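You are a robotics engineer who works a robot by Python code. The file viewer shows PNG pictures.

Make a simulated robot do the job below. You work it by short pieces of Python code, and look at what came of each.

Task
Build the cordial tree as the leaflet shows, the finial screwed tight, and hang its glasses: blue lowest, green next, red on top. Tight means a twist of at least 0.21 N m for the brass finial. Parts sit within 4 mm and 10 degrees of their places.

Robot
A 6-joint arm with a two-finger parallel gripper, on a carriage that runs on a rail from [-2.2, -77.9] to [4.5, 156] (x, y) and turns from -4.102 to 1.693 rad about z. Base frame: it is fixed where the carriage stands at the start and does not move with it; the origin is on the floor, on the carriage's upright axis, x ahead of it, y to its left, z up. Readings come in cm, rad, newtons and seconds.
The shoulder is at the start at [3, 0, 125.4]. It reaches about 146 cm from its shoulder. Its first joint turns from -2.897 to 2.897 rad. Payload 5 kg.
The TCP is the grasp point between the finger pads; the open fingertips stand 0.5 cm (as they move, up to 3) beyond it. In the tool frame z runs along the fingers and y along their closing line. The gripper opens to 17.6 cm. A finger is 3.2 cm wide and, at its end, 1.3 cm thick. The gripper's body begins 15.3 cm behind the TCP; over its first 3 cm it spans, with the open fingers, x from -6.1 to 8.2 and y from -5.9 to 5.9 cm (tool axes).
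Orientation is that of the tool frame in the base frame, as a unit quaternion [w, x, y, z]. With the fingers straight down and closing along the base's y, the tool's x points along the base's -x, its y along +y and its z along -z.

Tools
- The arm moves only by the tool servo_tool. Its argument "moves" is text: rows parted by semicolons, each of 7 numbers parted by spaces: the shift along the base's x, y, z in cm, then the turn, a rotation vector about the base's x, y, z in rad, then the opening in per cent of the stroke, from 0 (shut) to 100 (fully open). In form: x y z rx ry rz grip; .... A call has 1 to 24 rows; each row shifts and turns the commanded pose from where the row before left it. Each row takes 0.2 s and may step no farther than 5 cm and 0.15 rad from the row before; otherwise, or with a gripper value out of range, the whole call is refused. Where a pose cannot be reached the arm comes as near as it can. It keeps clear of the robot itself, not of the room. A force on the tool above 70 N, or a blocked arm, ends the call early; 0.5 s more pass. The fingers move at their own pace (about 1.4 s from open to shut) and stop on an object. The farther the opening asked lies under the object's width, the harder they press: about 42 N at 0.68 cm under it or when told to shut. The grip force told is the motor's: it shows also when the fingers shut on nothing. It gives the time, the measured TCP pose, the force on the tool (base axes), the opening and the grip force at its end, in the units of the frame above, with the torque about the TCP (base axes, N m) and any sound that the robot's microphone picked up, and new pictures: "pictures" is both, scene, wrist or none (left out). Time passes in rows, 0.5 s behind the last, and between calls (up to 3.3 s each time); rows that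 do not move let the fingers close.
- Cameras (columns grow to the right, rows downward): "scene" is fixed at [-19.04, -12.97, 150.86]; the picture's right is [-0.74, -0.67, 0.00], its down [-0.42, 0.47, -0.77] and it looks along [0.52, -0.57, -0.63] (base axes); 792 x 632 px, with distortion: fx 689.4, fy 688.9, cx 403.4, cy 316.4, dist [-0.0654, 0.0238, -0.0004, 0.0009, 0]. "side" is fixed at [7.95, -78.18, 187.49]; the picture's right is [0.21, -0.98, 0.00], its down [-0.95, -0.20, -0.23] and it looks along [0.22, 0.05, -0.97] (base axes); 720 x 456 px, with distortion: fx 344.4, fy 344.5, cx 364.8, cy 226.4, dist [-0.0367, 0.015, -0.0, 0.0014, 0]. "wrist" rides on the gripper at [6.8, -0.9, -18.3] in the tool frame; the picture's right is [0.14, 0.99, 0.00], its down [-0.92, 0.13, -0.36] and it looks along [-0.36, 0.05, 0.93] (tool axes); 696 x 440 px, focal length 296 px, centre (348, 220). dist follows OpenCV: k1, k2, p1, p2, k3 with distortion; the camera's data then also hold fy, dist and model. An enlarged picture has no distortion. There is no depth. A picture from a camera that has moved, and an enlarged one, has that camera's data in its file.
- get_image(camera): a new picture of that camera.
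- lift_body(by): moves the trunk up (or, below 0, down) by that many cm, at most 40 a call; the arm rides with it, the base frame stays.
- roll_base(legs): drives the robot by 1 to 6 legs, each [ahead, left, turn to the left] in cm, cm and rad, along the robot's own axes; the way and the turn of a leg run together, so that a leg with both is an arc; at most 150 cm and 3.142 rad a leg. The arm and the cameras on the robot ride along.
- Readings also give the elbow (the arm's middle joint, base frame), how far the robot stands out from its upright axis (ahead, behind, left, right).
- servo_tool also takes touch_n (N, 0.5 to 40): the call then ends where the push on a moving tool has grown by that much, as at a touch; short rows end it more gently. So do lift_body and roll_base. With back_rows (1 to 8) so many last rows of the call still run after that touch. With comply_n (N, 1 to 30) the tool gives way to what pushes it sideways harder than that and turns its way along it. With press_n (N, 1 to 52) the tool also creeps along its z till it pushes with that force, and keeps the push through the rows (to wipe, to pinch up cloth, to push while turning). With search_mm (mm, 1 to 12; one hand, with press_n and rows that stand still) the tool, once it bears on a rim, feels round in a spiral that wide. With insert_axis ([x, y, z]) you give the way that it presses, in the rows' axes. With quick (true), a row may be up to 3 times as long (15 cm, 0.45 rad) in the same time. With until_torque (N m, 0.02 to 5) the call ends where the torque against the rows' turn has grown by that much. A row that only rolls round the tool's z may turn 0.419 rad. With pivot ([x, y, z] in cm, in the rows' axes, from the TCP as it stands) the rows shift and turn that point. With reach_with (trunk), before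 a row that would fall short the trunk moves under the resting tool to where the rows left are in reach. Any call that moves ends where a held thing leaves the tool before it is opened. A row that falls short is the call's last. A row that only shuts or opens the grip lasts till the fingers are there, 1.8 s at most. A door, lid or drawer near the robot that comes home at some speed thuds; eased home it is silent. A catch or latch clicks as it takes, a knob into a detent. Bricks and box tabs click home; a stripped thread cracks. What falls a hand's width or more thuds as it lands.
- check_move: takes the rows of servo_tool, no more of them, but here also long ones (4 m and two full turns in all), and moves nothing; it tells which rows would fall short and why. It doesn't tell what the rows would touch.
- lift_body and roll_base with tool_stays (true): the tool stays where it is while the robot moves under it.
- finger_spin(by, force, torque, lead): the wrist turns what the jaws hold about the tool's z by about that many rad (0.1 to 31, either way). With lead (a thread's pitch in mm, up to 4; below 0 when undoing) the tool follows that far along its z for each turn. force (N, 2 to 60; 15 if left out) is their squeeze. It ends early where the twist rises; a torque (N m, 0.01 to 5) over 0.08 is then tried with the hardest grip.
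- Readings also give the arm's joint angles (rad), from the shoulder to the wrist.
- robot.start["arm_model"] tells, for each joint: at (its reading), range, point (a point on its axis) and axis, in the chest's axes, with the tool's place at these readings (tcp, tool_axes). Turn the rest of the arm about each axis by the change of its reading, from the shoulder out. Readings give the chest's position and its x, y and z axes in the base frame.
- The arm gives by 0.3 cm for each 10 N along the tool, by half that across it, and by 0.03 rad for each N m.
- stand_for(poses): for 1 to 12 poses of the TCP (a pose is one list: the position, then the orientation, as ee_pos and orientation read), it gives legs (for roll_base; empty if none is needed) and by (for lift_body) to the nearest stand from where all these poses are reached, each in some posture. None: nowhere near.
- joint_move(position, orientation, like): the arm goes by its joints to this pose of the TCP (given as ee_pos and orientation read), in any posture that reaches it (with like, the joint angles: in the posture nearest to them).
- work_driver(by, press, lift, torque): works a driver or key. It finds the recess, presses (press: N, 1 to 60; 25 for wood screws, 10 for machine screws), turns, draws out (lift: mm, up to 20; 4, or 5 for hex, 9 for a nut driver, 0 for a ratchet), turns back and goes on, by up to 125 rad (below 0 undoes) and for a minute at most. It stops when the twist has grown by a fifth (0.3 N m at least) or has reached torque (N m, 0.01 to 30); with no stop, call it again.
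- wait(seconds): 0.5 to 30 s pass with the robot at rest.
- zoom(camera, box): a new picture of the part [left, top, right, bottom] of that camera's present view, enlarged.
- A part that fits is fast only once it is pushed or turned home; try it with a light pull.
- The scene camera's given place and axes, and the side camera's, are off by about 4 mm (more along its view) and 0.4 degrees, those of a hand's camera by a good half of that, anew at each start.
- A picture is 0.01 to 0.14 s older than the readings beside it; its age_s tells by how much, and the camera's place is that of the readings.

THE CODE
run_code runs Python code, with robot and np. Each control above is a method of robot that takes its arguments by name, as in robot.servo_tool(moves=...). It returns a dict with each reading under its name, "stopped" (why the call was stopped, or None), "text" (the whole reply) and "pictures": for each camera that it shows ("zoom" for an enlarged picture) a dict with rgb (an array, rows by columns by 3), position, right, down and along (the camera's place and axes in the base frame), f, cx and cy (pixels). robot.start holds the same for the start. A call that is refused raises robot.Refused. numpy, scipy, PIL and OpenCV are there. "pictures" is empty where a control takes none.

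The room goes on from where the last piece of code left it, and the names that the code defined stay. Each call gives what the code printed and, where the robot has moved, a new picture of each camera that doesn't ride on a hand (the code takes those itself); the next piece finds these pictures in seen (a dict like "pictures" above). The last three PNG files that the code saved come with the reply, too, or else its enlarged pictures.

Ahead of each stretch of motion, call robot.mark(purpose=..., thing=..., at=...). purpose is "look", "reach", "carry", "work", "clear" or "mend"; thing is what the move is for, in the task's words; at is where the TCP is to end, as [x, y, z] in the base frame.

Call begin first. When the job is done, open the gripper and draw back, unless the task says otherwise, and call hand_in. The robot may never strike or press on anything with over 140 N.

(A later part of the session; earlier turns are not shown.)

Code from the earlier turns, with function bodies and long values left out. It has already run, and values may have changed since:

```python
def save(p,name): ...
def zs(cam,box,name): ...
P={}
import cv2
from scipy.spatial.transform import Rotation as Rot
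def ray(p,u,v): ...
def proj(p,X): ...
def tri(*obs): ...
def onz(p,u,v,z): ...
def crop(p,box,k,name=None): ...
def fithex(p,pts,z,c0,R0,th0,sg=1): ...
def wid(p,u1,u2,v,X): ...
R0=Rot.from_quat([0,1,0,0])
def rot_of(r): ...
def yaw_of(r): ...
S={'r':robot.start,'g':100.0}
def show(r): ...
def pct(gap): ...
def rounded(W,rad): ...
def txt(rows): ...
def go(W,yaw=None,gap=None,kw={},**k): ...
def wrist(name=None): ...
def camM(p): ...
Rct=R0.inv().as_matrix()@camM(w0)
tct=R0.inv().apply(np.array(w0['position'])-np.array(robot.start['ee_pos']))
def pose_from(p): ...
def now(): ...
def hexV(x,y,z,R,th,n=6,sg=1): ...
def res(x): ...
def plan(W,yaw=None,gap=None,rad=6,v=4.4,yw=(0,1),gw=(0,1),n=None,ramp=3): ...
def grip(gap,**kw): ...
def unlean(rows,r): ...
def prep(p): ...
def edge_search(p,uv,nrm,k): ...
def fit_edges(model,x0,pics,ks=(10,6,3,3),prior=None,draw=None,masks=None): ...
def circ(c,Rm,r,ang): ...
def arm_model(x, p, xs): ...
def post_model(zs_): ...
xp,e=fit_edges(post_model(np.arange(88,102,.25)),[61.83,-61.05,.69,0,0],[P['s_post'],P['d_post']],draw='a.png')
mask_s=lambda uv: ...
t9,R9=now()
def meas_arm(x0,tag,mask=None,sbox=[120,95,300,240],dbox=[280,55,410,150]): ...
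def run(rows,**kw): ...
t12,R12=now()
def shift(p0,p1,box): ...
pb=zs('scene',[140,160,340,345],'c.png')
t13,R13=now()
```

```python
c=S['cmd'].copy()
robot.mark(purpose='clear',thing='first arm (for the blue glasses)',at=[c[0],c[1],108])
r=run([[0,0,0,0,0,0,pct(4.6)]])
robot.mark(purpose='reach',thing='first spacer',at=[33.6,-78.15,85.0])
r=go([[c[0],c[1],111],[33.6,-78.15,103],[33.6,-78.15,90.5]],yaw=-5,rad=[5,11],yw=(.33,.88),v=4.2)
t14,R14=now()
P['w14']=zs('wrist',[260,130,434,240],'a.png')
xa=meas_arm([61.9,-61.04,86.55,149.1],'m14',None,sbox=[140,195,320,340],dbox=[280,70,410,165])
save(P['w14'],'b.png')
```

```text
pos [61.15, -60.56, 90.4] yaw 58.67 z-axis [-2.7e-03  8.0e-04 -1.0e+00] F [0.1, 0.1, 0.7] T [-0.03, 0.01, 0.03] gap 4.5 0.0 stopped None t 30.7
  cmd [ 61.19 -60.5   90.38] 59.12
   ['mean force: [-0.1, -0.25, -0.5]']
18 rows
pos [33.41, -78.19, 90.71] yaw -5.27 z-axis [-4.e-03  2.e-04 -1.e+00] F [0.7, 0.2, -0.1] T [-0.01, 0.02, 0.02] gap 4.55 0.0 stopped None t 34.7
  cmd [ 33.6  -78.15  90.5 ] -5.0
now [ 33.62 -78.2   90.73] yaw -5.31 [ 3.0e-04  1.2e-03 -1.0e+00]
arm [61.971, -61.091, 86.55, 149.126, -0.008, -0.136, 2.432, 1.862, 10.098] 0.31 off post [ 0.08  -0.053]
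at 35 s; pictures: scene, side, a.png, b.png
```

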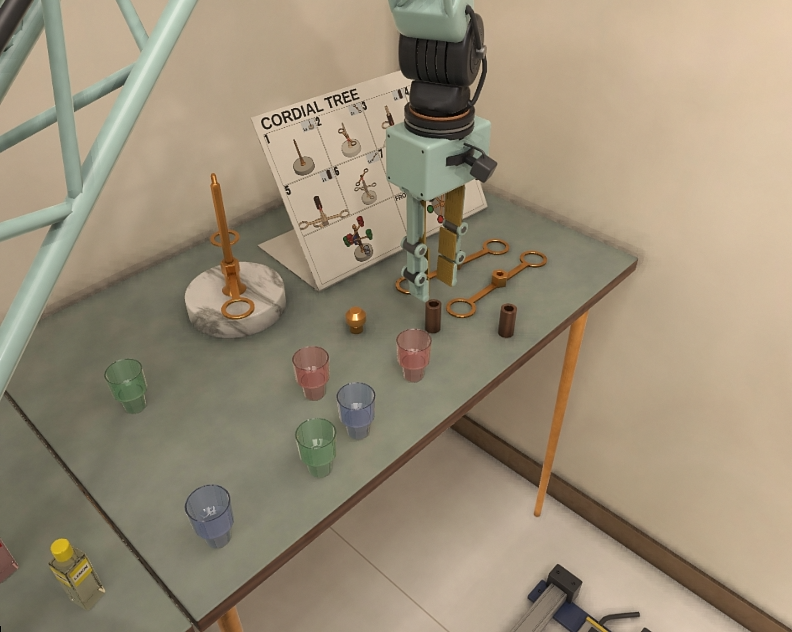

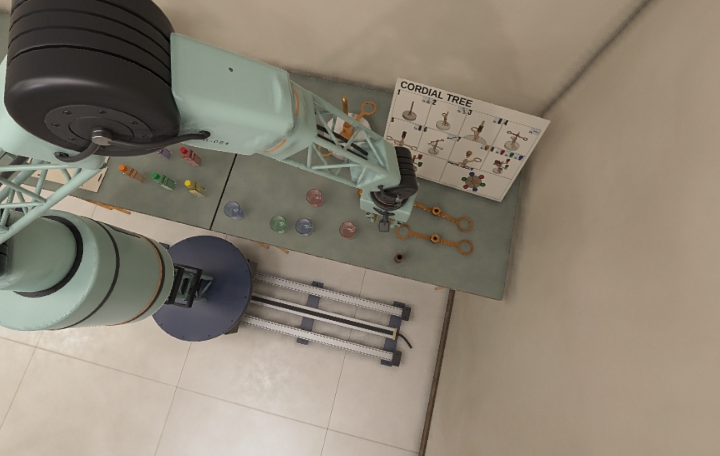

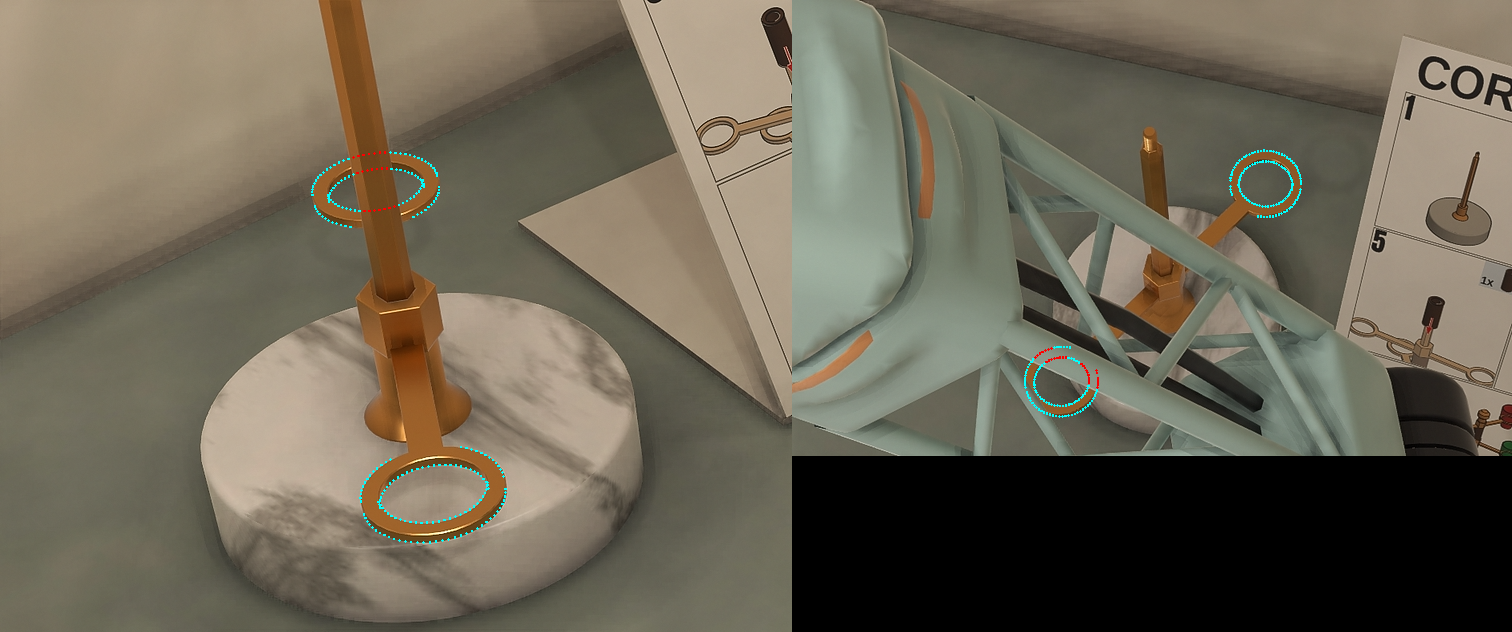

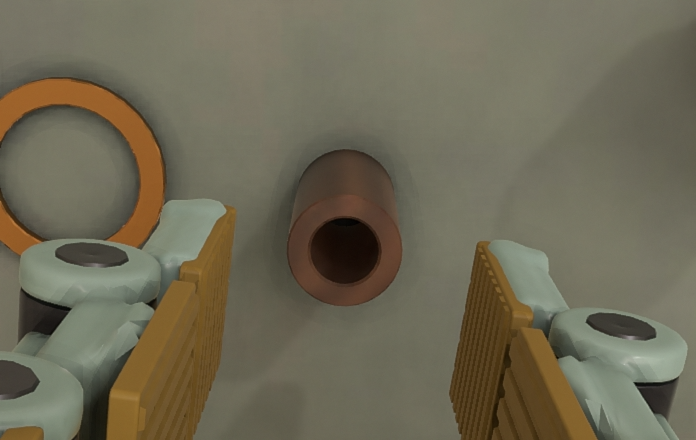

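```python
def intool(p):
    q=dict(p);q['position']=tct.copy();q['right'],q['down'],q['along']=Rct[:,0],Rct[:,1],Rct[:,2];return q
def toolz(p,u,v,z): return onz(intool(p),u,v,z)
# held hub: top face at tool z 1.4
print('held hub',toolz(P['w7'],340,203,1.4).round(3),'vertices',toolz(P['w7'],360,88,1.4).round(2),toolz(P['w7'],326,313,1.4).round(2))
print('stud tip through hub',toolz(P['w12'],342,318,3.4-(104.03-95.03)/1.01).round(3),toolz(P['w11'],339,298,3.4-(104.03-99.8)/1.01).round(3))
X=toolz(P['w14'],345,250,t14[2]-84.95);print('spacer in tool',X.round(3),'base',(t14+R14.apply(X)).round(2))
print(np.linalg.norm(toolz(P['w14'],287,250,t14[2]-84.95)-toolz(P['w14'],402,250,t14[2]-84.95)))
```

```text
held hub [ 0.03  -0.022  1.4  ] vertices [1.45 0.02 1.4 ] [-1.39  0.    1.4 ]
stud tip through hub [ 0.063 -0.021 -5.511] [ 0.041 -0.045 -0.788]
spacer in tool [-0.037 -0.065  5.782] base [ 33.65 -78.26  84.95]
2.437514402705513
at 35 s; pictures: none, as the robot has not moved
```

```python
rows=plan([[33.62,-78.2,85.0]],gap=3.8,v=1.8,ramp=2)
r=run(rows+[[0,0,0,0,0,0,0]]*3)
t15,R15=now()
P['w15']=zs('wrist',[290,175,406,278],'a.png')
P['s15']=zs('scene',[390,275,480,347],'b.png')
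```

```text
pos [33.52, -78.25, 85.12] yaw -5.16 z-axis [-2.e-04 -4.e-03 -1.e+00] F [-0.4, -0.5, -0.1] T [0.03, -0.01, -0.05] gap 2.45 41.4 stopped None t 37.2
  cmd [ 33.62 -78.2   85.  ] -5.0
   ['mean force: [-0.12, 0.07, 0.43]']
now [ 33.73 -78.3   85.01] yaw -5.28 [-1.e-03 -5.e-04 -1.e+00]
at 37 s; pictures: scene, side, a.png, b.png
```

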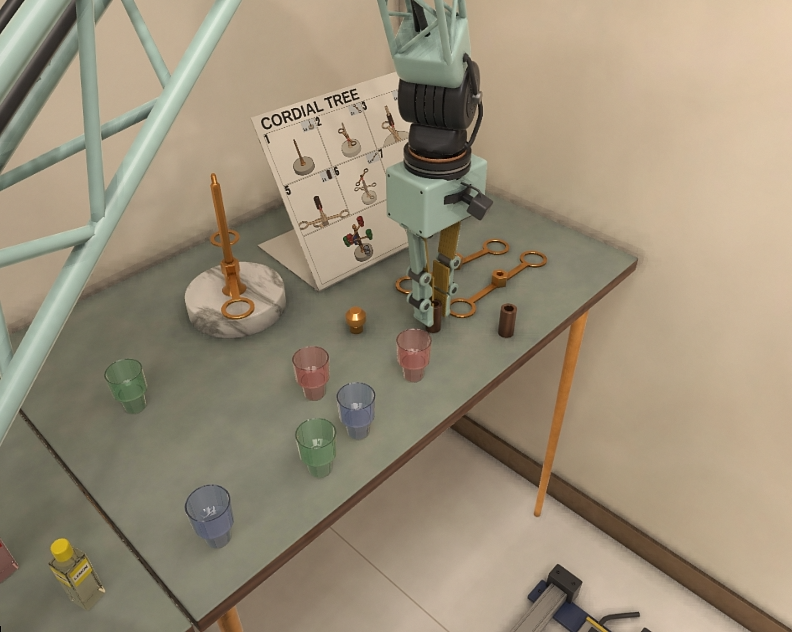

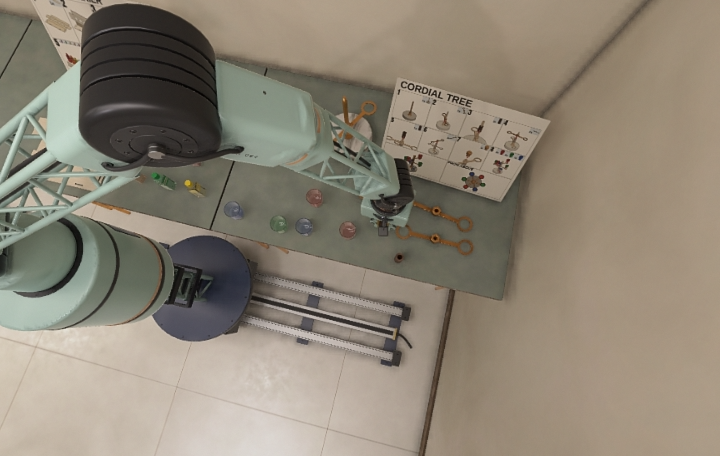

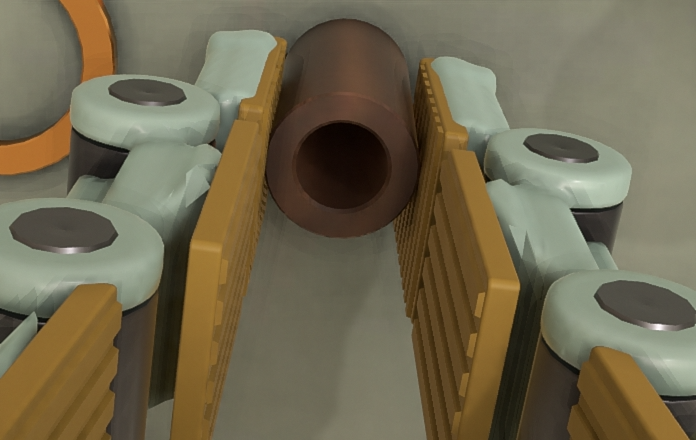

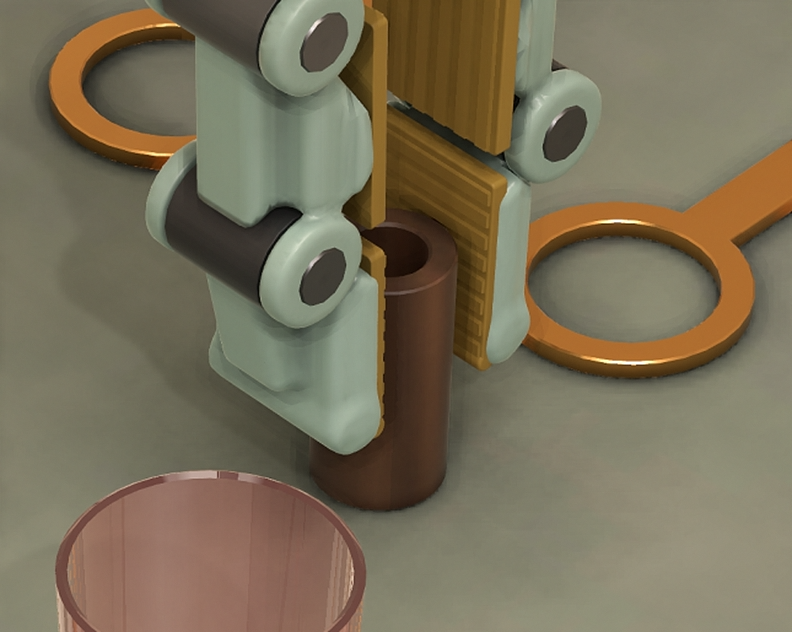

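```python
off=toolz(P['w15'],342,165,0.06);print('in hand',off.round(3))
POST=np.array([61.17,-60.53])
def tcp_for(xy,off,yaw): return np.array(xy)-(Rot.from_euler('z',np.radians(yaw))*R0).apply([off[0],off[1]+0.02,0])[:2]
T=tcp_for(POST,off,-5);print(T)
robot.mark(purpose='carry',thing='first spacer',at=[T[0],T[1],93.9])
c=S['cmd']
r=go([[c[0],c[1],97],[T[0]-8,T[1]-4,114],[T[0],T[1],114],[T[0],T[1],110.3]],rad=[7,8,2.5],v=3.8,ramp=4)
t16,R16=now()
def cyl_model(zs_):
    def m(x,p,xs):
        v=np.array(p['position'])[:2]-xs[:2];e=np.array([-v[1],v[0]])/np.linalg.norm(v);X=[]
        for sg in (1,-1):
            for z in zs_: X.append([*(x[:2]+sg*x[3]*e),x[2]+z])
        X=np.array(X);T=np.tile([0,0,1.],(len(X),1))
        C,TC,_=circ(x[:3],np.eye(3),x[3],np.arctan2(v[1],v[0])+np.radians(np.arange(-80,81,5)))
        return np.vstack([X,C]),np.vstack([T,TC])
    return m
def meas_cyl(x0,R,h,tag,sbox=[160,115,270,205],dbox=[305,65,385,120],ks=(12,8,4,4)):
    ps=zs('scene',sbox,'a.png');pd=zs('side',dbox,'a.png');P[tag]=(ps,pd)
    x,e=fit_edges(cyl_model(np.arange(.1,h,.06)),[*x0,R],[ps,pd],draw='a.png',ks=ks,prior=[9,9,9,.02])
    px=xp[:2]+xp[3:5]*(x[2]-103)/100
    print('cyl',x.round(3).tolist(),round(e,2),'off post',(x[:2]-px).round(3));return x
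x=meas_cyl([61.8,-61.05,t16[2]-5.2],1.245,1.5,'m16')
P['w16']=zs('wrist',[290,150,406,278],'b.png')
```

```text
in hand [ 0.141 -0.036  0.06 ]
[ 61.31238038 -60.52590843]
18 rows
pos [61.27, -60.62, 110.25] yaw -5.16 z-axis [-2.e-04 -4.e-03 -1.e+00] F [-0.3, 0.4, 0.4] T [0.02, -0.05, 0.01] gap 2.45 41.3 stopped None t 41.3
  cmd [ 61.31 -60.53 110.3 ] -5.0
now [ 61.41 -60.55 110.13] yaw -5.30 [ 6.0e-04 -1.1e-03 -1.0e+00]
cyl [62.312, -60.833, 104.771, 1.565] 0.52 off post [0.517 0.213]
at 41 s; pictures: scene, side, a.png, b.png
```

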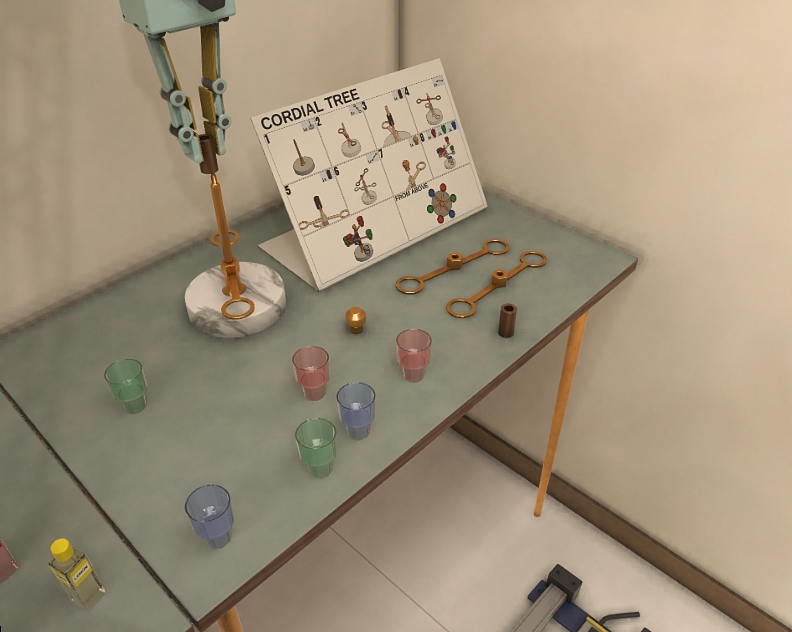

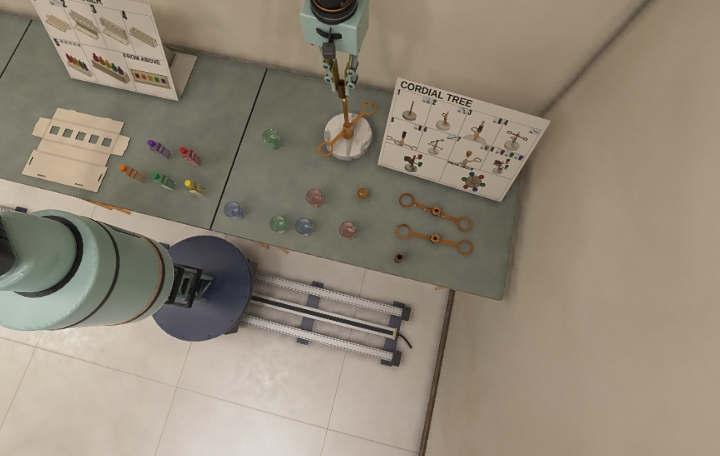

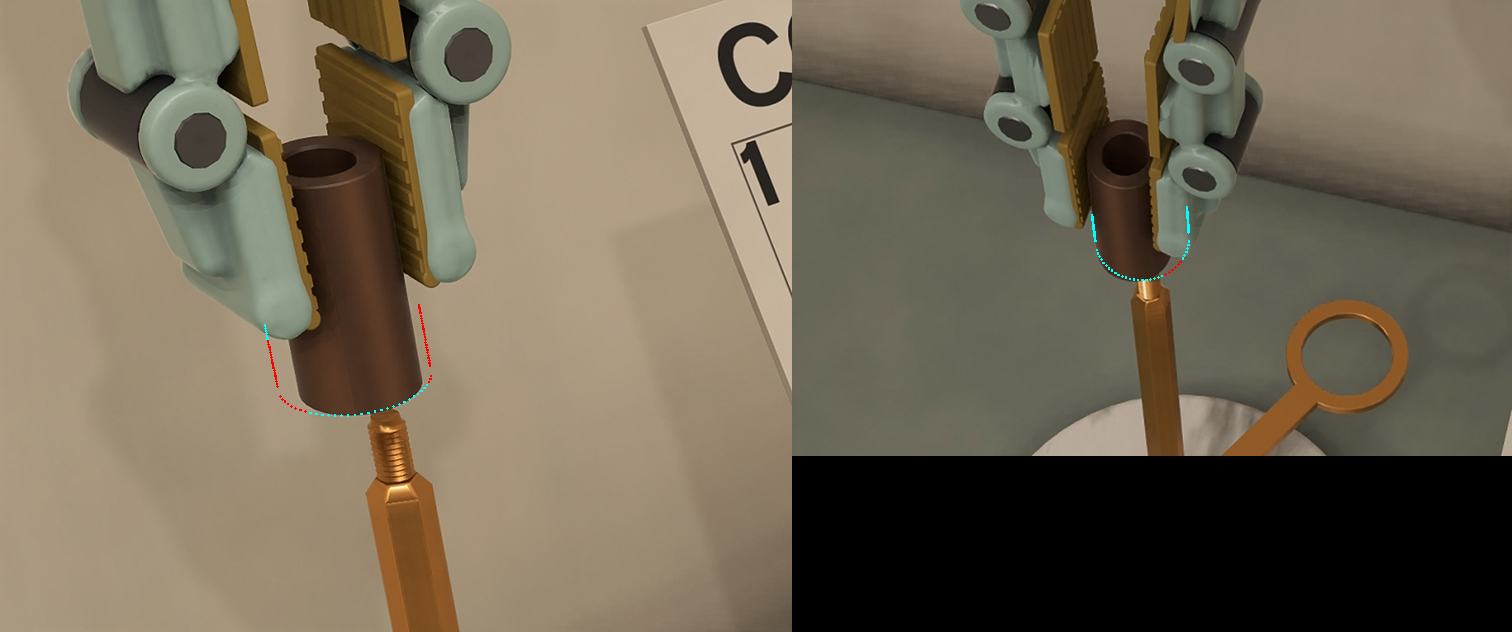

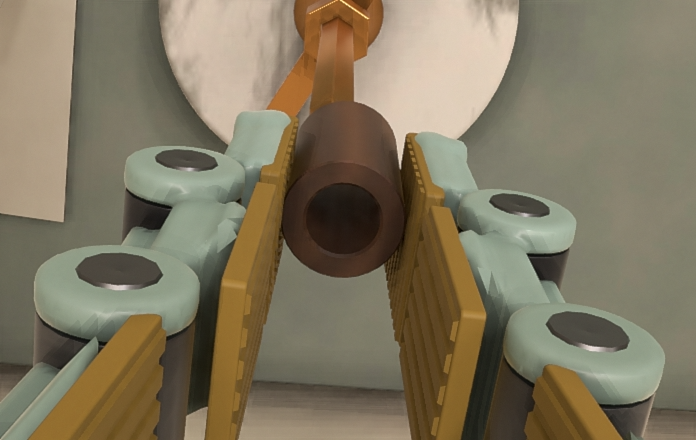

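```python
ps,pd=P['m16']
top,e=tri((ps,322,159),(pd,330,155));print(top,e)
def cyl_fit(ps,pd,x0,R,h,ks=(6,4,3),masks=None):
    m=cyl_model(np.arange(.1,h,.06))
    x,e=fit_edges(lambda x,p,xs:m([*x,R],p,np.r_[xs,R]),x0,[ps,pd],draw='a.png',ks=ks,masks=masks)
    px=xp[:2]+xp[3:5]*(x[2]-103)/100
    print('cyl',x.round(3).tolist(),round(e,2),'off post',(x[:2]-px).round(3));return x
x=cyl_fit(ps,pd,top-[-.03,0,5.04],1.24,1.2,masks=[None,lambda uv:~((uv[:,0]>358)&(uv[:,1]<258))])
xq,e=fit_edges(post_model(np.arange(97,102,.1)),xp,[ps,pd],prior=[9,9,9,.05,.05]);print(xq.round(3))
```

```text
[ 61.64 -60.66 109.97] [0.02, 0.02]
cyl [61.841, -60.657, 104.85] 0.29 off post [0.046 0.388]
[ 6.1803e+01 -6.1055e+01  6.9100e-01 -5.3000e-01 -3.4000e-02]
at 41 s; pictures: a.png
```

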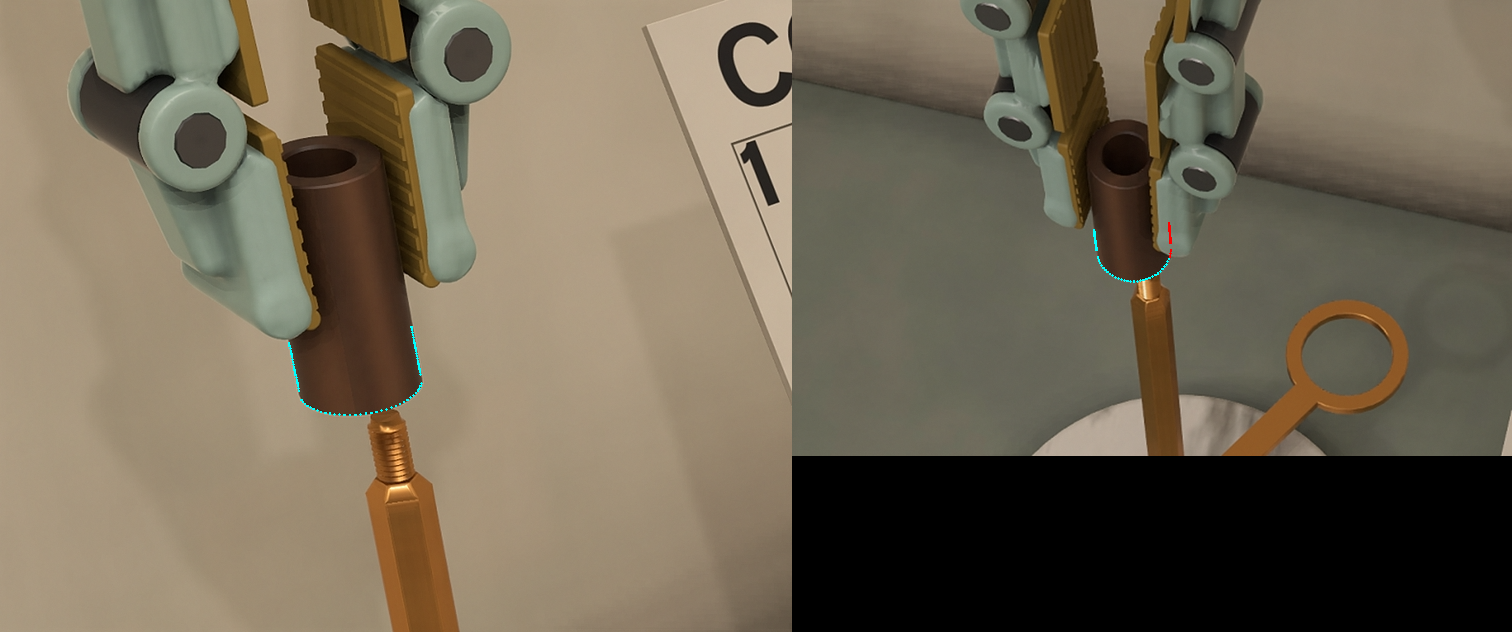

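```python
def tube_model(H,R,Ri,hs,wrist=False):
    # x: bottom centre, tilt x, tilt y (deg), height
    def m(x,p,xs):
        up=-1 if wrist else 1
        ax=np.array([np.tan(np.radians(x[3])),np.tan(np.radians(x[4])),up]);ax/=np.linalg.norm(ax)
        v=np.array(p['position'])-xs[:3];e1=v-(v@ax)*ax;e1/=np.linalg.norm(e1);e2=np.cross(ax,e1);Rm=np.stack([e1,e2,ax],1)
        dist=np.linalg.norm((np.array(p['position'])-xs[:3])[:2]);lim=np.arccos(R/dist)
        X=[x[:3]+z*ax+R*(np.cos(lim)*e1+sg*np.sin(lim)*e2) for sg in (1,-1) for z in hs];T=[ax]*len(X)
        C1,T1,_=circ(x[:3],Rm,R,np.radians(np.arange(-70,71,5)))
        C2,T2,_=circ(x[:3]+x[5]*ax,Rm,R,np.radians(np.arange(110,251,5)))
        C3,T3,_=circ(x[:3]+x[5]*ax,Rm,Ri,np.radians(np.arange(0,360,8)))
        return np.vstack([X,C1,C2,C3]),np.vstack([T,T1,T2,T3])
    return m
ms=lambda uv:~((uv[:,0]<300)&(uv[:,1]<340));md=lambda uv:~((uv[:,0]>355)&(uv[:,1]<258))
x6,e=fit_edges(tube_model(5,1.24,.745,np.arange(.1,4.9,.08)),[*x,-1.5,0,5.08],[ps,pd],ks=(5,3,3),masks=[ms,md],draw='a.png');print(x6.round(3),e)
for k in ('w15','w16'):
    p=intool(P[k]);xw,e=fit_edges(tube_model(5,1.225,.735,np.arange(.1,4.9,.1),True),[.14,-.03,5.06,0,0,5.0],[p],ks=(8,5,3),draw='b.png',prior=[9,9,.3,9,9,.005]);print(k,xw.round(3),e)
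```

```text
[ 61.84  -60.651 104.858  -0.679  -0.532   5.011] 0.34038997429437795
w15 [ 0.015  0.025  5.266  0.471 -0.556  5.   ] 0.38826243255431336
w16 [ 0.066 -0.018  5.033  1.039 -0.332  5.   ] 0.3982243458471322
at 41 s; pictures: a.png, b.png
```

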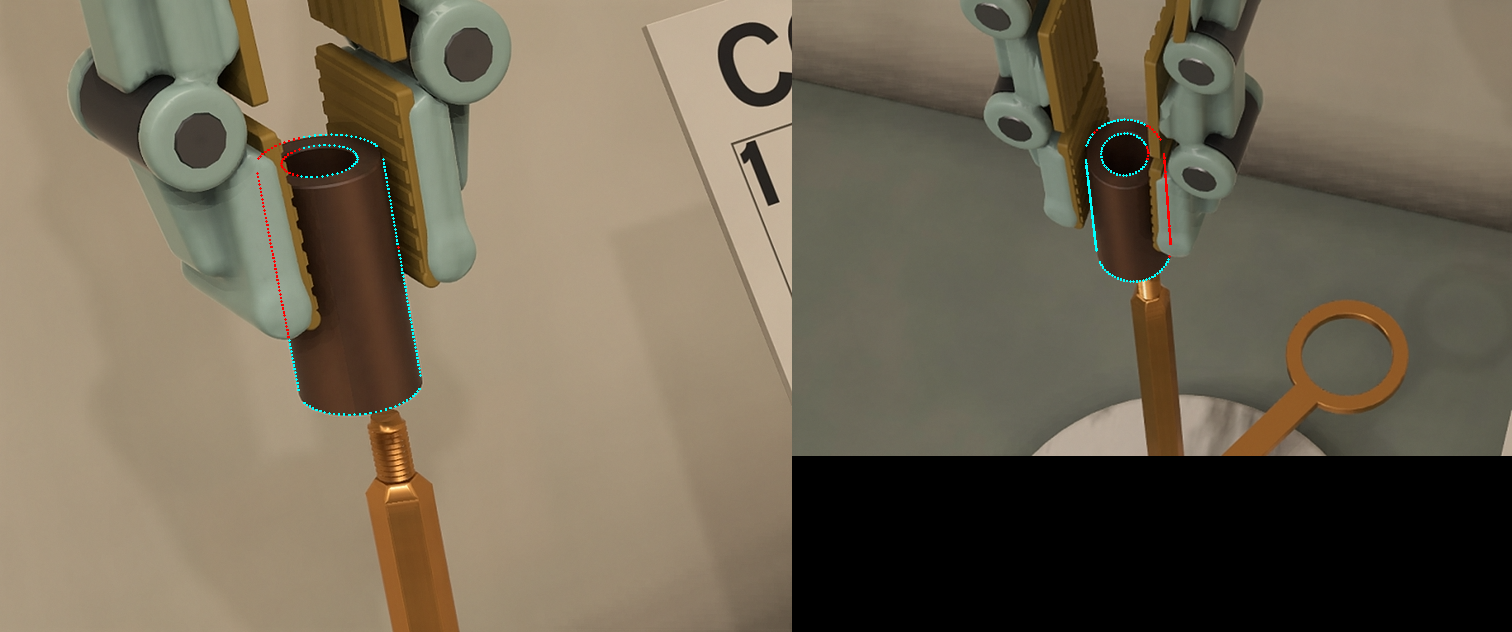

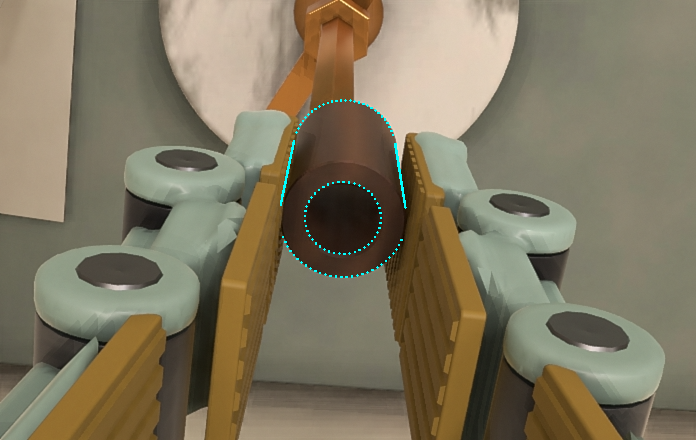

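```python
r=run([[-0.03,-0.25,-0.1,0,0,0,0],[-0.01,-0.13,-0.3,0,0,0,0]]+[[0,0,-0.5,0,0,0,0]]*2+[[0,0,-0.4,0,0,0,0]],touch_n=5)
t17,R17=now()
def meas_tube(x0,tag,sbox=[160,115,270,205],dbox=[305,65,385,120]):
    ps=zs('scene',sbox,'a.png');pd=zs('side',dbox,'a.png');P[tag]=(ps,pd)
    x0=np.array(x0);cs=proj(ps,x0);cd=proj(pd,x0)
    ms=lambda uv:~((uv[:,0]<cs[0]-55)&(uv[:,1]<cs[1]-50));md=lambda uv:~((uv[:,0]>cd[0]+14)&(uv[:,1]<cd[1]+8))
    x,e=fit_edges(tube_model(5,1.24,.745,np.arange(.1,4.9,.08)),[*x0,-.68,-.4,5.01],[ps,pd],ks=(12,8,5,3,3),masks=[ms,md],draw='a.png',prior=[9,9,9,.3,.3,.01])
    px=xp[:2]+xp[3:5]*(x[2]-103)/100
    print('tube',x.round(3).tolist(),round(e,2),'off post',(x[:2]-px).round(3));return x
x=meas_tube([61.82,-60.98,104.85+t17[2]-t16[2]],'m17')
```

```text
pos [61.34, -61.13, 108.52] yaw -5.16 z-axis [-2.e-04 -4.e-03 -1.e+00] F [0.5, 0.4, -1.0] T [0.01, 0.03, -0.02] gap 2.45 41.8 stopped None t 42.7
  cmd [ 61.27 -60.91 108.5 ] -5.0
now [ 61.39 -61.04 108.51] yaw -5.28 [-0.0026 -0.0014 -1.    ]
tube [61.799, -61.045, 103.281, -0.651, -0.513, 5.009] 0.31 off post [-0.004 -0.001]
at 43 s; pictures: scene, side, a.png
```

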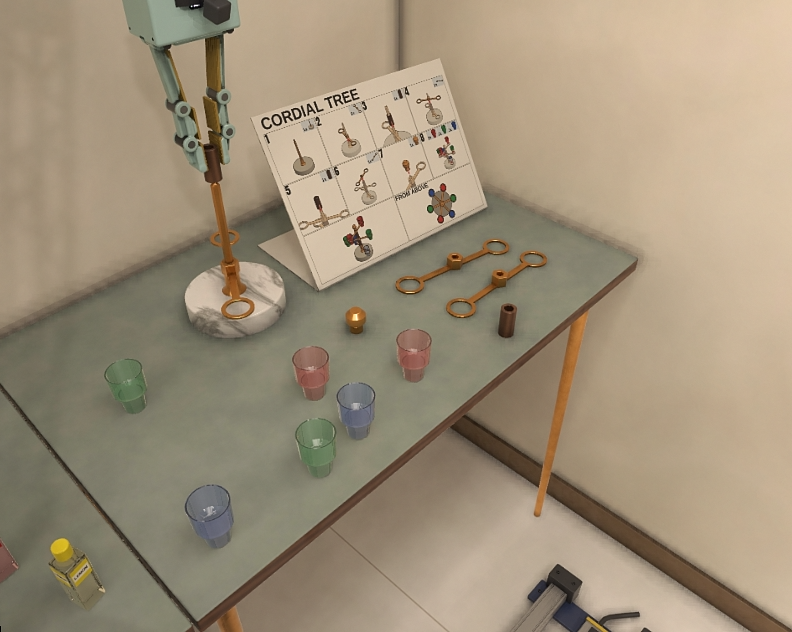

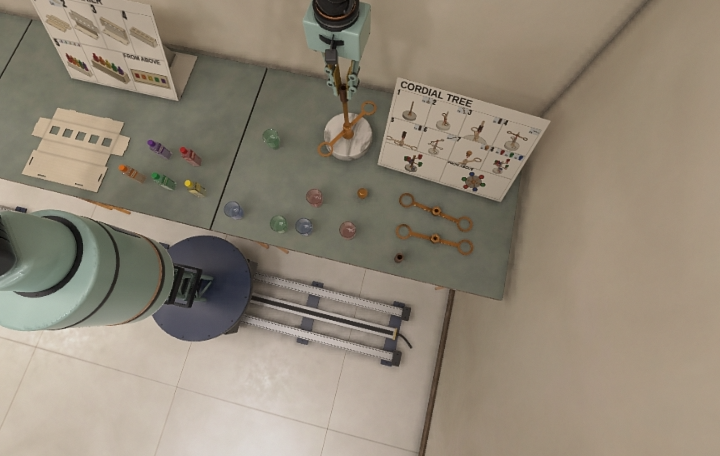

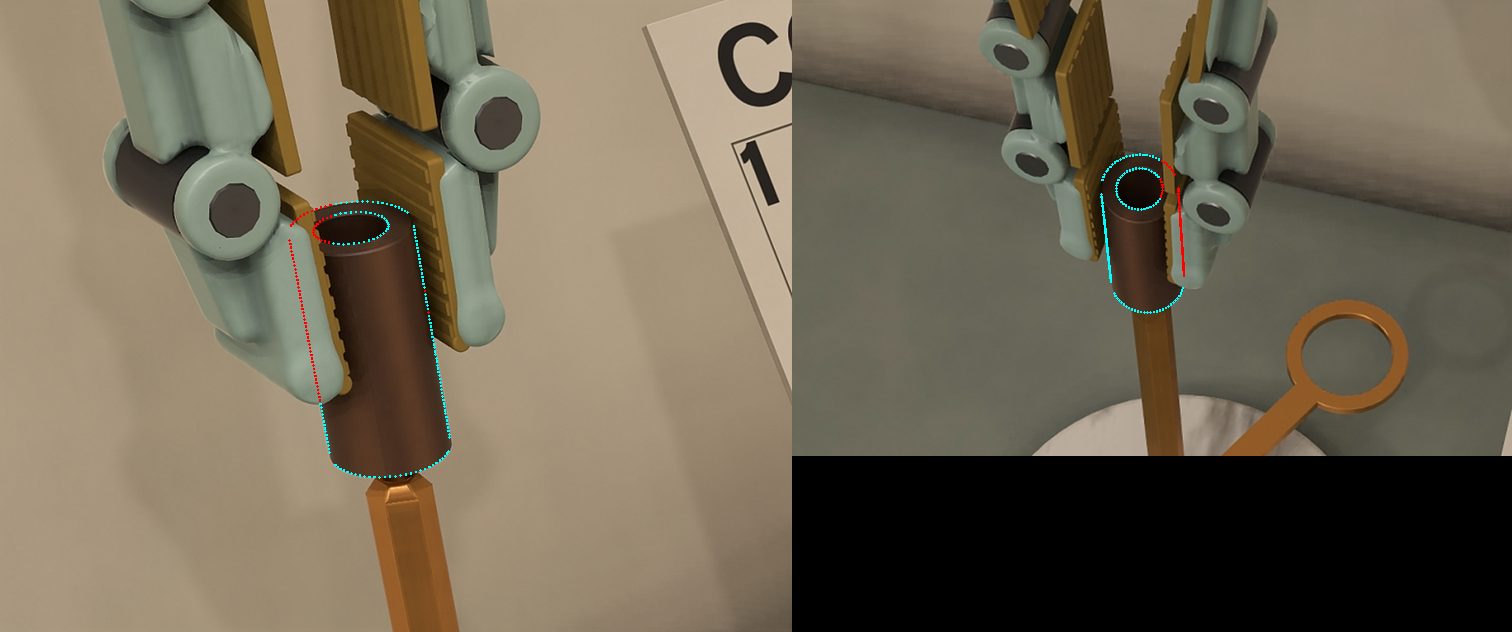

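```python
r=run([[0,0,-0.4,0,0,0,0]]*2+[[0,0.01,-1.0,0,0,0,0]]*2+[[0,0,-1.0,0,0,0,0]]*11+[[0,0,-0.4,0,0,0,0]]+[[0,0,-0.25,0,0,0,0]]*3+[[0,0,0,0,0,0,0]]*2,touch_n=8)
t18,R18=now()
x=meas_tube([61.87,-61.04,103.28+(t18[2]-t17[2])*1.01],'m18',sbox=[175,205,285,295],dbox=[305,95,385,150])
```

```text
pos [61.31, -61.0, 93.95] yaw -5.27 z-axis [ 0.0019 -0.0021 -1.    ] F [1.2, 1.0, 1.2] T [0.05, -0.08, 0.0] gap 2.31 41.4 stopped stopped in row 19: the force on the tool changed by as much as was asked; the commanded pose now lies on the row's line, as far along as the tool got t 49.6
  cmd [ 61.27 -60.89  93.95] -5.0
now [ 61.47 -61.08  94.1 ] yaw -5.26 [ 0.0027 -0.0023 -1.    ]
tube [61.821, -61.126, 88.628, -0.569, -0.144, 5.01] 0.43 off post [-0.06  -0.087]
at 50 s; pictures: scene, side, a.png
```

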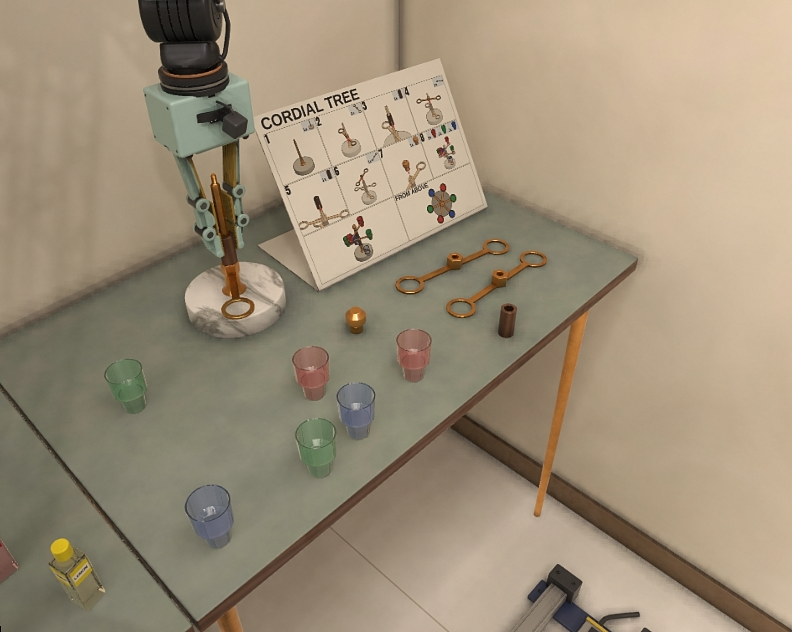

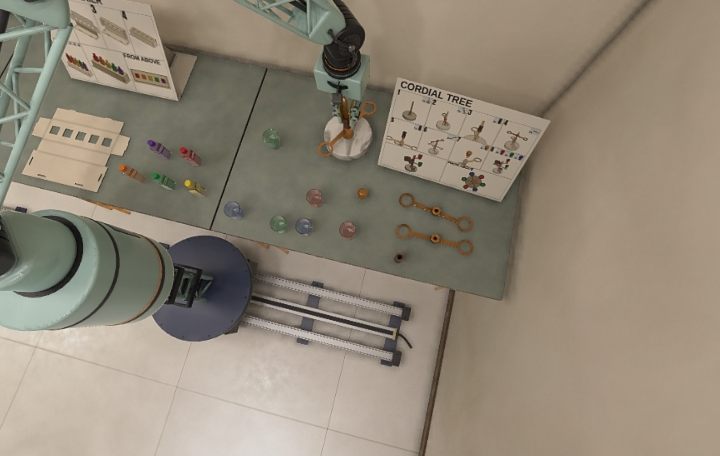

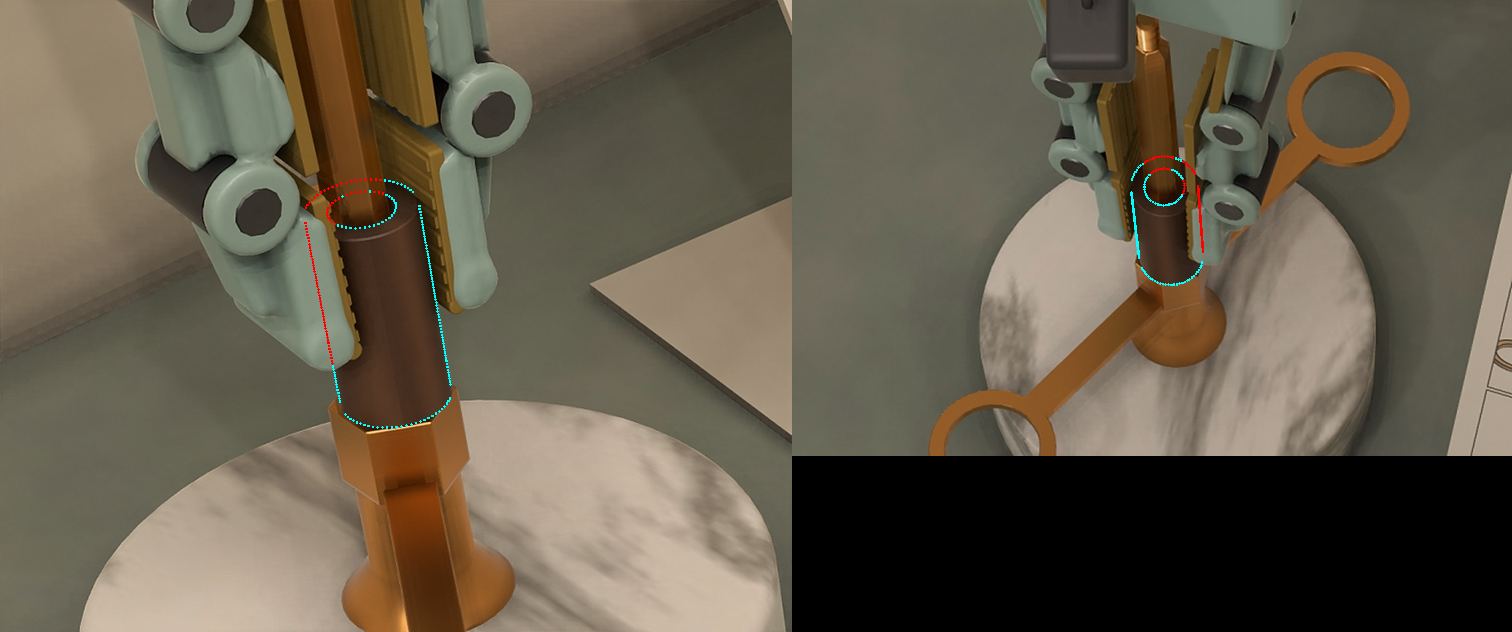

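```python
c=S['cmd'].copy()
robot.mark(purpose='clear',thing='first spacer',at=[c[0],c[1],108])
r=run([[0,0,0,0,0,0,pct(4.4)]])
robot.mark(purpose='reach',thing='second arm (for the green glasses)',at=[41.75,-94.0,83.45])
r=go([[c[0],c[1],112],[41.75,-94.0,102],[41.75,-94.0,88.0]],yaw=-11.8,rad=[4.5,11],yw=(.33,.88),v=4.2)
t19,R19=now()
P['w19']=zs('wrist',[190,110,506,310],'a.png')
def arm_tool(p,z,x0=(0,0)):
    # fit the arm in the tool frame (mirrored so that z is up)
    q=intool(p);F=np.diag([-1.,1,-1])
    for k in ('position','right','down','along'): q[k]=F@q[k]
    x,e=fit_edges(arm_model,[-x0[0],x0[1],-z,90,0,0,2.41,1.83,10.0],[q],ks=(12,8,4,3),prior=[9,9,.5,9,1,.5,.02,.02,.003],draw='a.png')
    print('arm in tool: x %.3f y %.3f z %.3f turn %.2f'%(-x[0],x[1],-x[2],x[3]-90),x[4:].round(3),round(e,2));return np.array([-x[0],x[1],-x[2],x[3]-90])
xw=arm_tool(P['w19'],t19[2]-79.95)
```

```text
pos [61.21, -61.01, 94.07] yaw -5.39 z-axis [ 2.e-03 -1.e-04 -1.e+00] F [1.5, -0.4, 0.2] T [0.01, 0.0, 0.01] gap 4.42 0.1 stopped None t 50.2
  cmd [ 61.27 -60.89  93.95] -5.0
   ['mean force: [0.78, 0.19, 0.14]']
19 rows
pos [41.68, -94.2, 88.0] yaw -12.17 z-axis [-0.0058  0.0026 -1.    ] F [0.6, -0.1, 0.8] T [0.1, 0.07, 0.0] gap 4.42 0.1 stopped None t 54.5
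  cmd [ 41.75 -94.    88.  ] -11.79
now [ 41.99 -94.38  87.97] yaw -12.33 [-0.0035  0.0015 -1.    ]
arm in tool: x -0.094 y 0.263 z 8.298 turn 0.59 [-0.055 -0.011  2.367  1.883 10.   ] 0.42
at 54 s; pictures: scene, side, a.png
```

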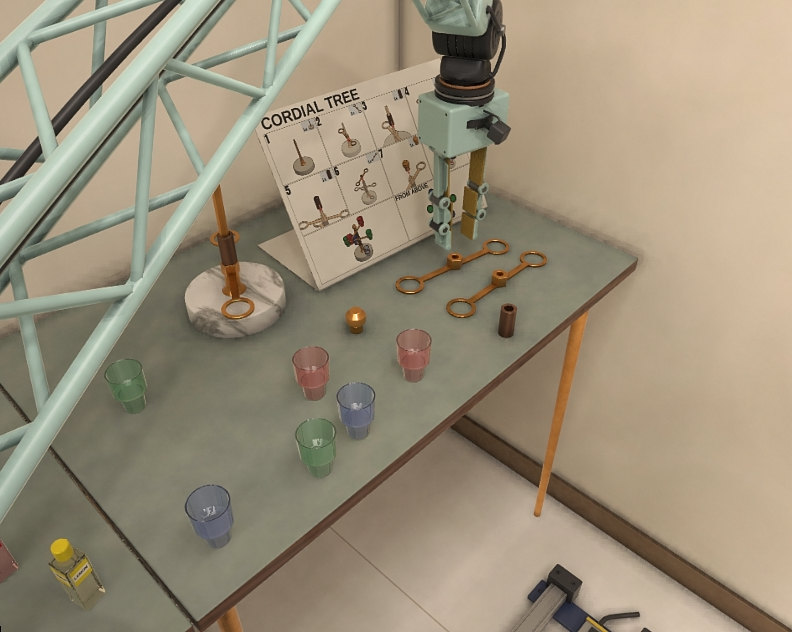

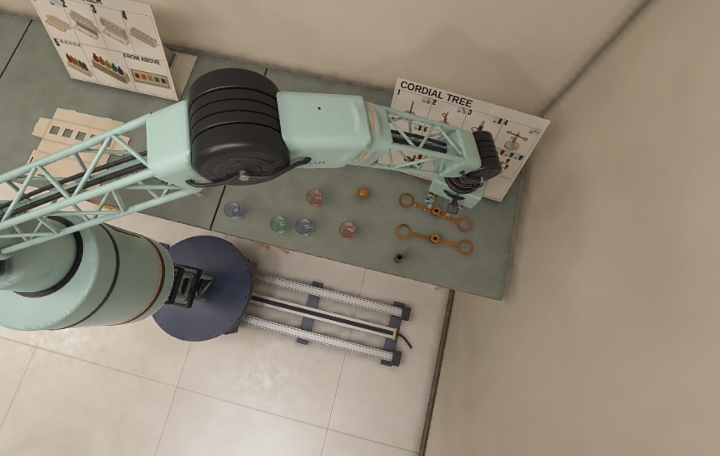

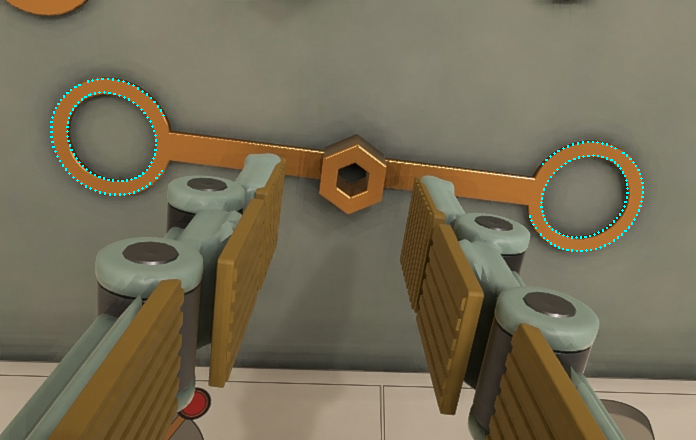

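```python
ref=arm_tool(P['w8'],3.4)
print('hub now',toolz(P['w19'],353,179,t19[2]-81.95).round(3))
xw=arm_tool(P['w19'],t19[2]-79.95)
print(xw-ref)
```

```text
arm in tool: x -0.047 y -0.024 z 3.692 turn 0.17 [-0.119  0.069  2.408  1.843 10.   ] 0.24
hub now [0.045 0.27  6.016]
arm in tool: x -0.094 y 0.263 z 8.298 turn 0.59 [-0.055 -0.011  2.367  1.883 10.   ] 0.42
[-0.04695336  0.28719473  4.60673034  0.42349516]
at 54 s; pictures: a.png
```

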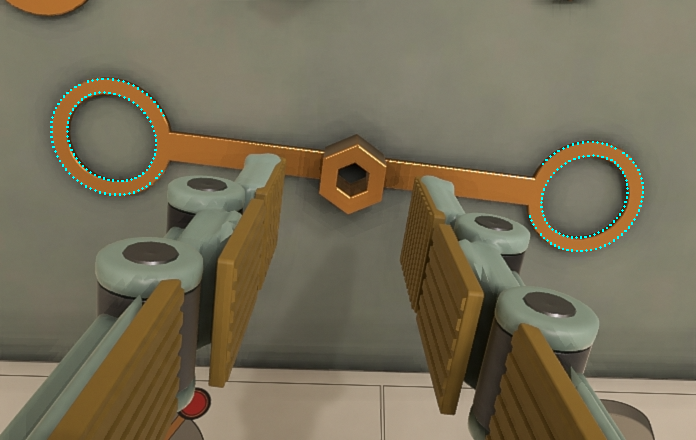

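```python
c=S['cmd'].copy()
rows=plan([c+[0.07,0.28,-2],c+[0.07,0.28,-4.5]],yaw=-11.45,gap=3.7,v=1.5,ramp=2,rad=1)
r=run(rows+[[0,0,0,0,0,0,0]]*4)
t20,R20=now()
P['w20']=zs('wrist',[160,90,540,330],'a.png')
xh=arm_tool(P['w20'],3.5);print(xh-ref)
P['w20h']=zs('wrist',[290,175,406,248],'b.png')
```

```text
pos [41.91, -93.76, 83.7] yaw -11.71 z-axis [-2.e-03  2.e-04 -1.e+00] F [-0.3, -0.5, 0.6] T [0.0, 0.01, -0.01] gap 2.51 41.2 stopped None t 57.0
  cmd [ 41.82 -93.72  83.5 ] -11.45
   ['mean force: [-0.19, 0.36, 0.09]']
now [ 41.91 -93.89  83.62] yaw -11.82 [ 2.0e-04 -2.6e-03 -1.0e+00]
arm in tool: x -0.099 y -0.006 z 3.940 turn 0.05 [-0.098  0.1    2.36   1.892 10.   ] 0.46
[-0.05223208  0.01787389  0.24863675 -0.11279973]
at 57 s; pictures: scene, side, a.png, b.png
```

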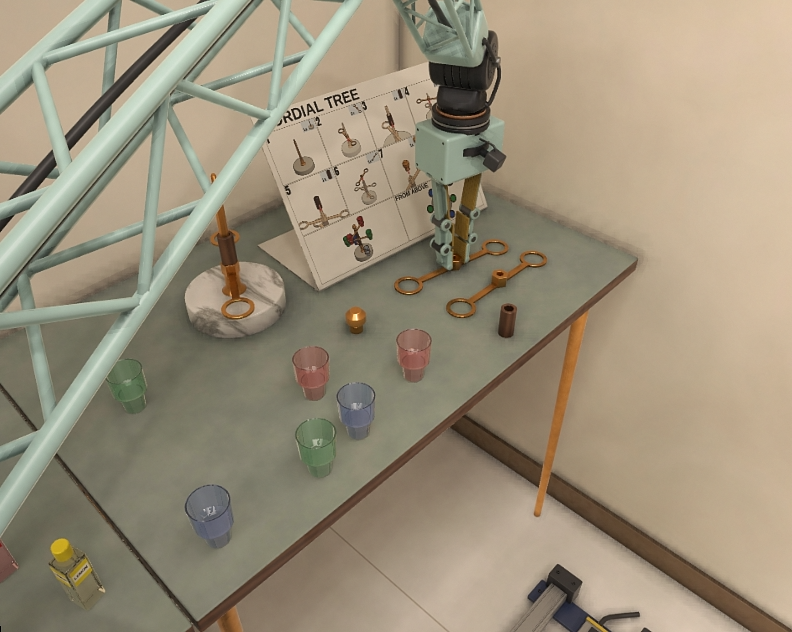

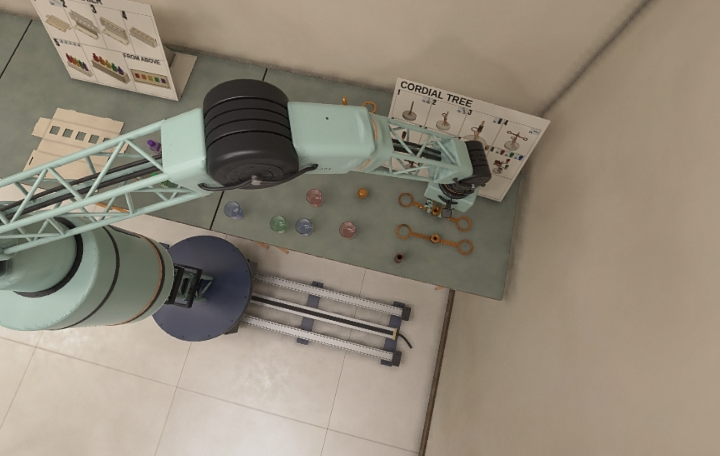

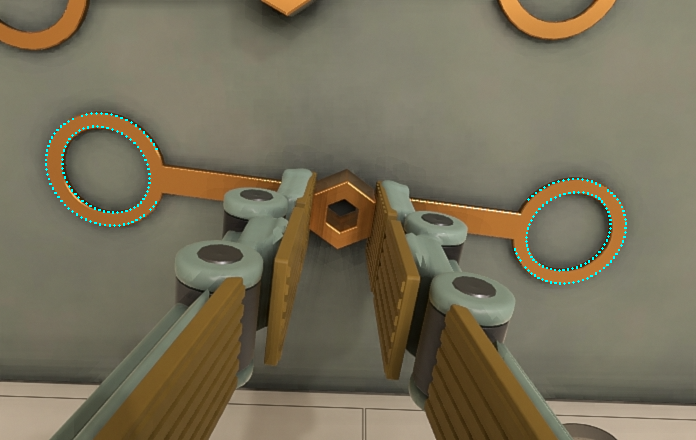

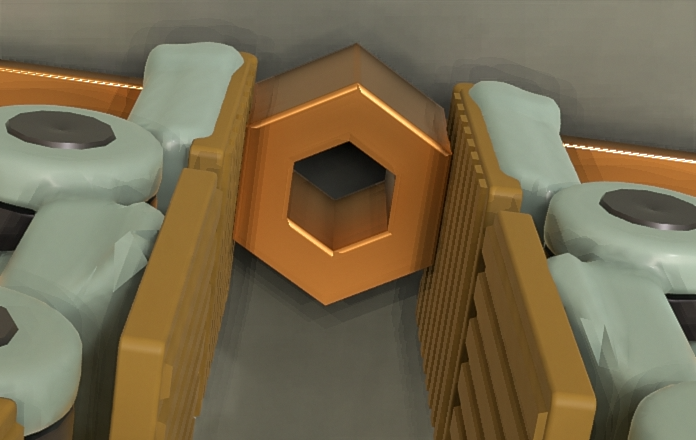

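```python
robot.mark(purpose='carry',thing='second arm (for the green glasses)',at=[61.3,-61.1,97.5])
r=go([S['cmd']+[0,0,3.0]],v=1.1,ramp=1)
P['w21h']=zs('wrist',[290,175,406,248],'b.png')
print(shift(P['w20h'],P['w21h'],(270,70,420,160)))
```

```text
4 rows
pos [41.77, -93.74, 86.8] yaw -11.71 z-axis [-2.e-03  2.e-04 -1.e+00] F [-0.3, 0.6, -0.9] T [0.01, -0.02, -0.01] gap 2.51 41.4 stopped None t 58.2
  cmd [ 41.82 -93.72  86.5 ] -11.45
(array([-0.  ,  0.02]), 0.821)
at 58 s; pictures: scene, side, b.png
```

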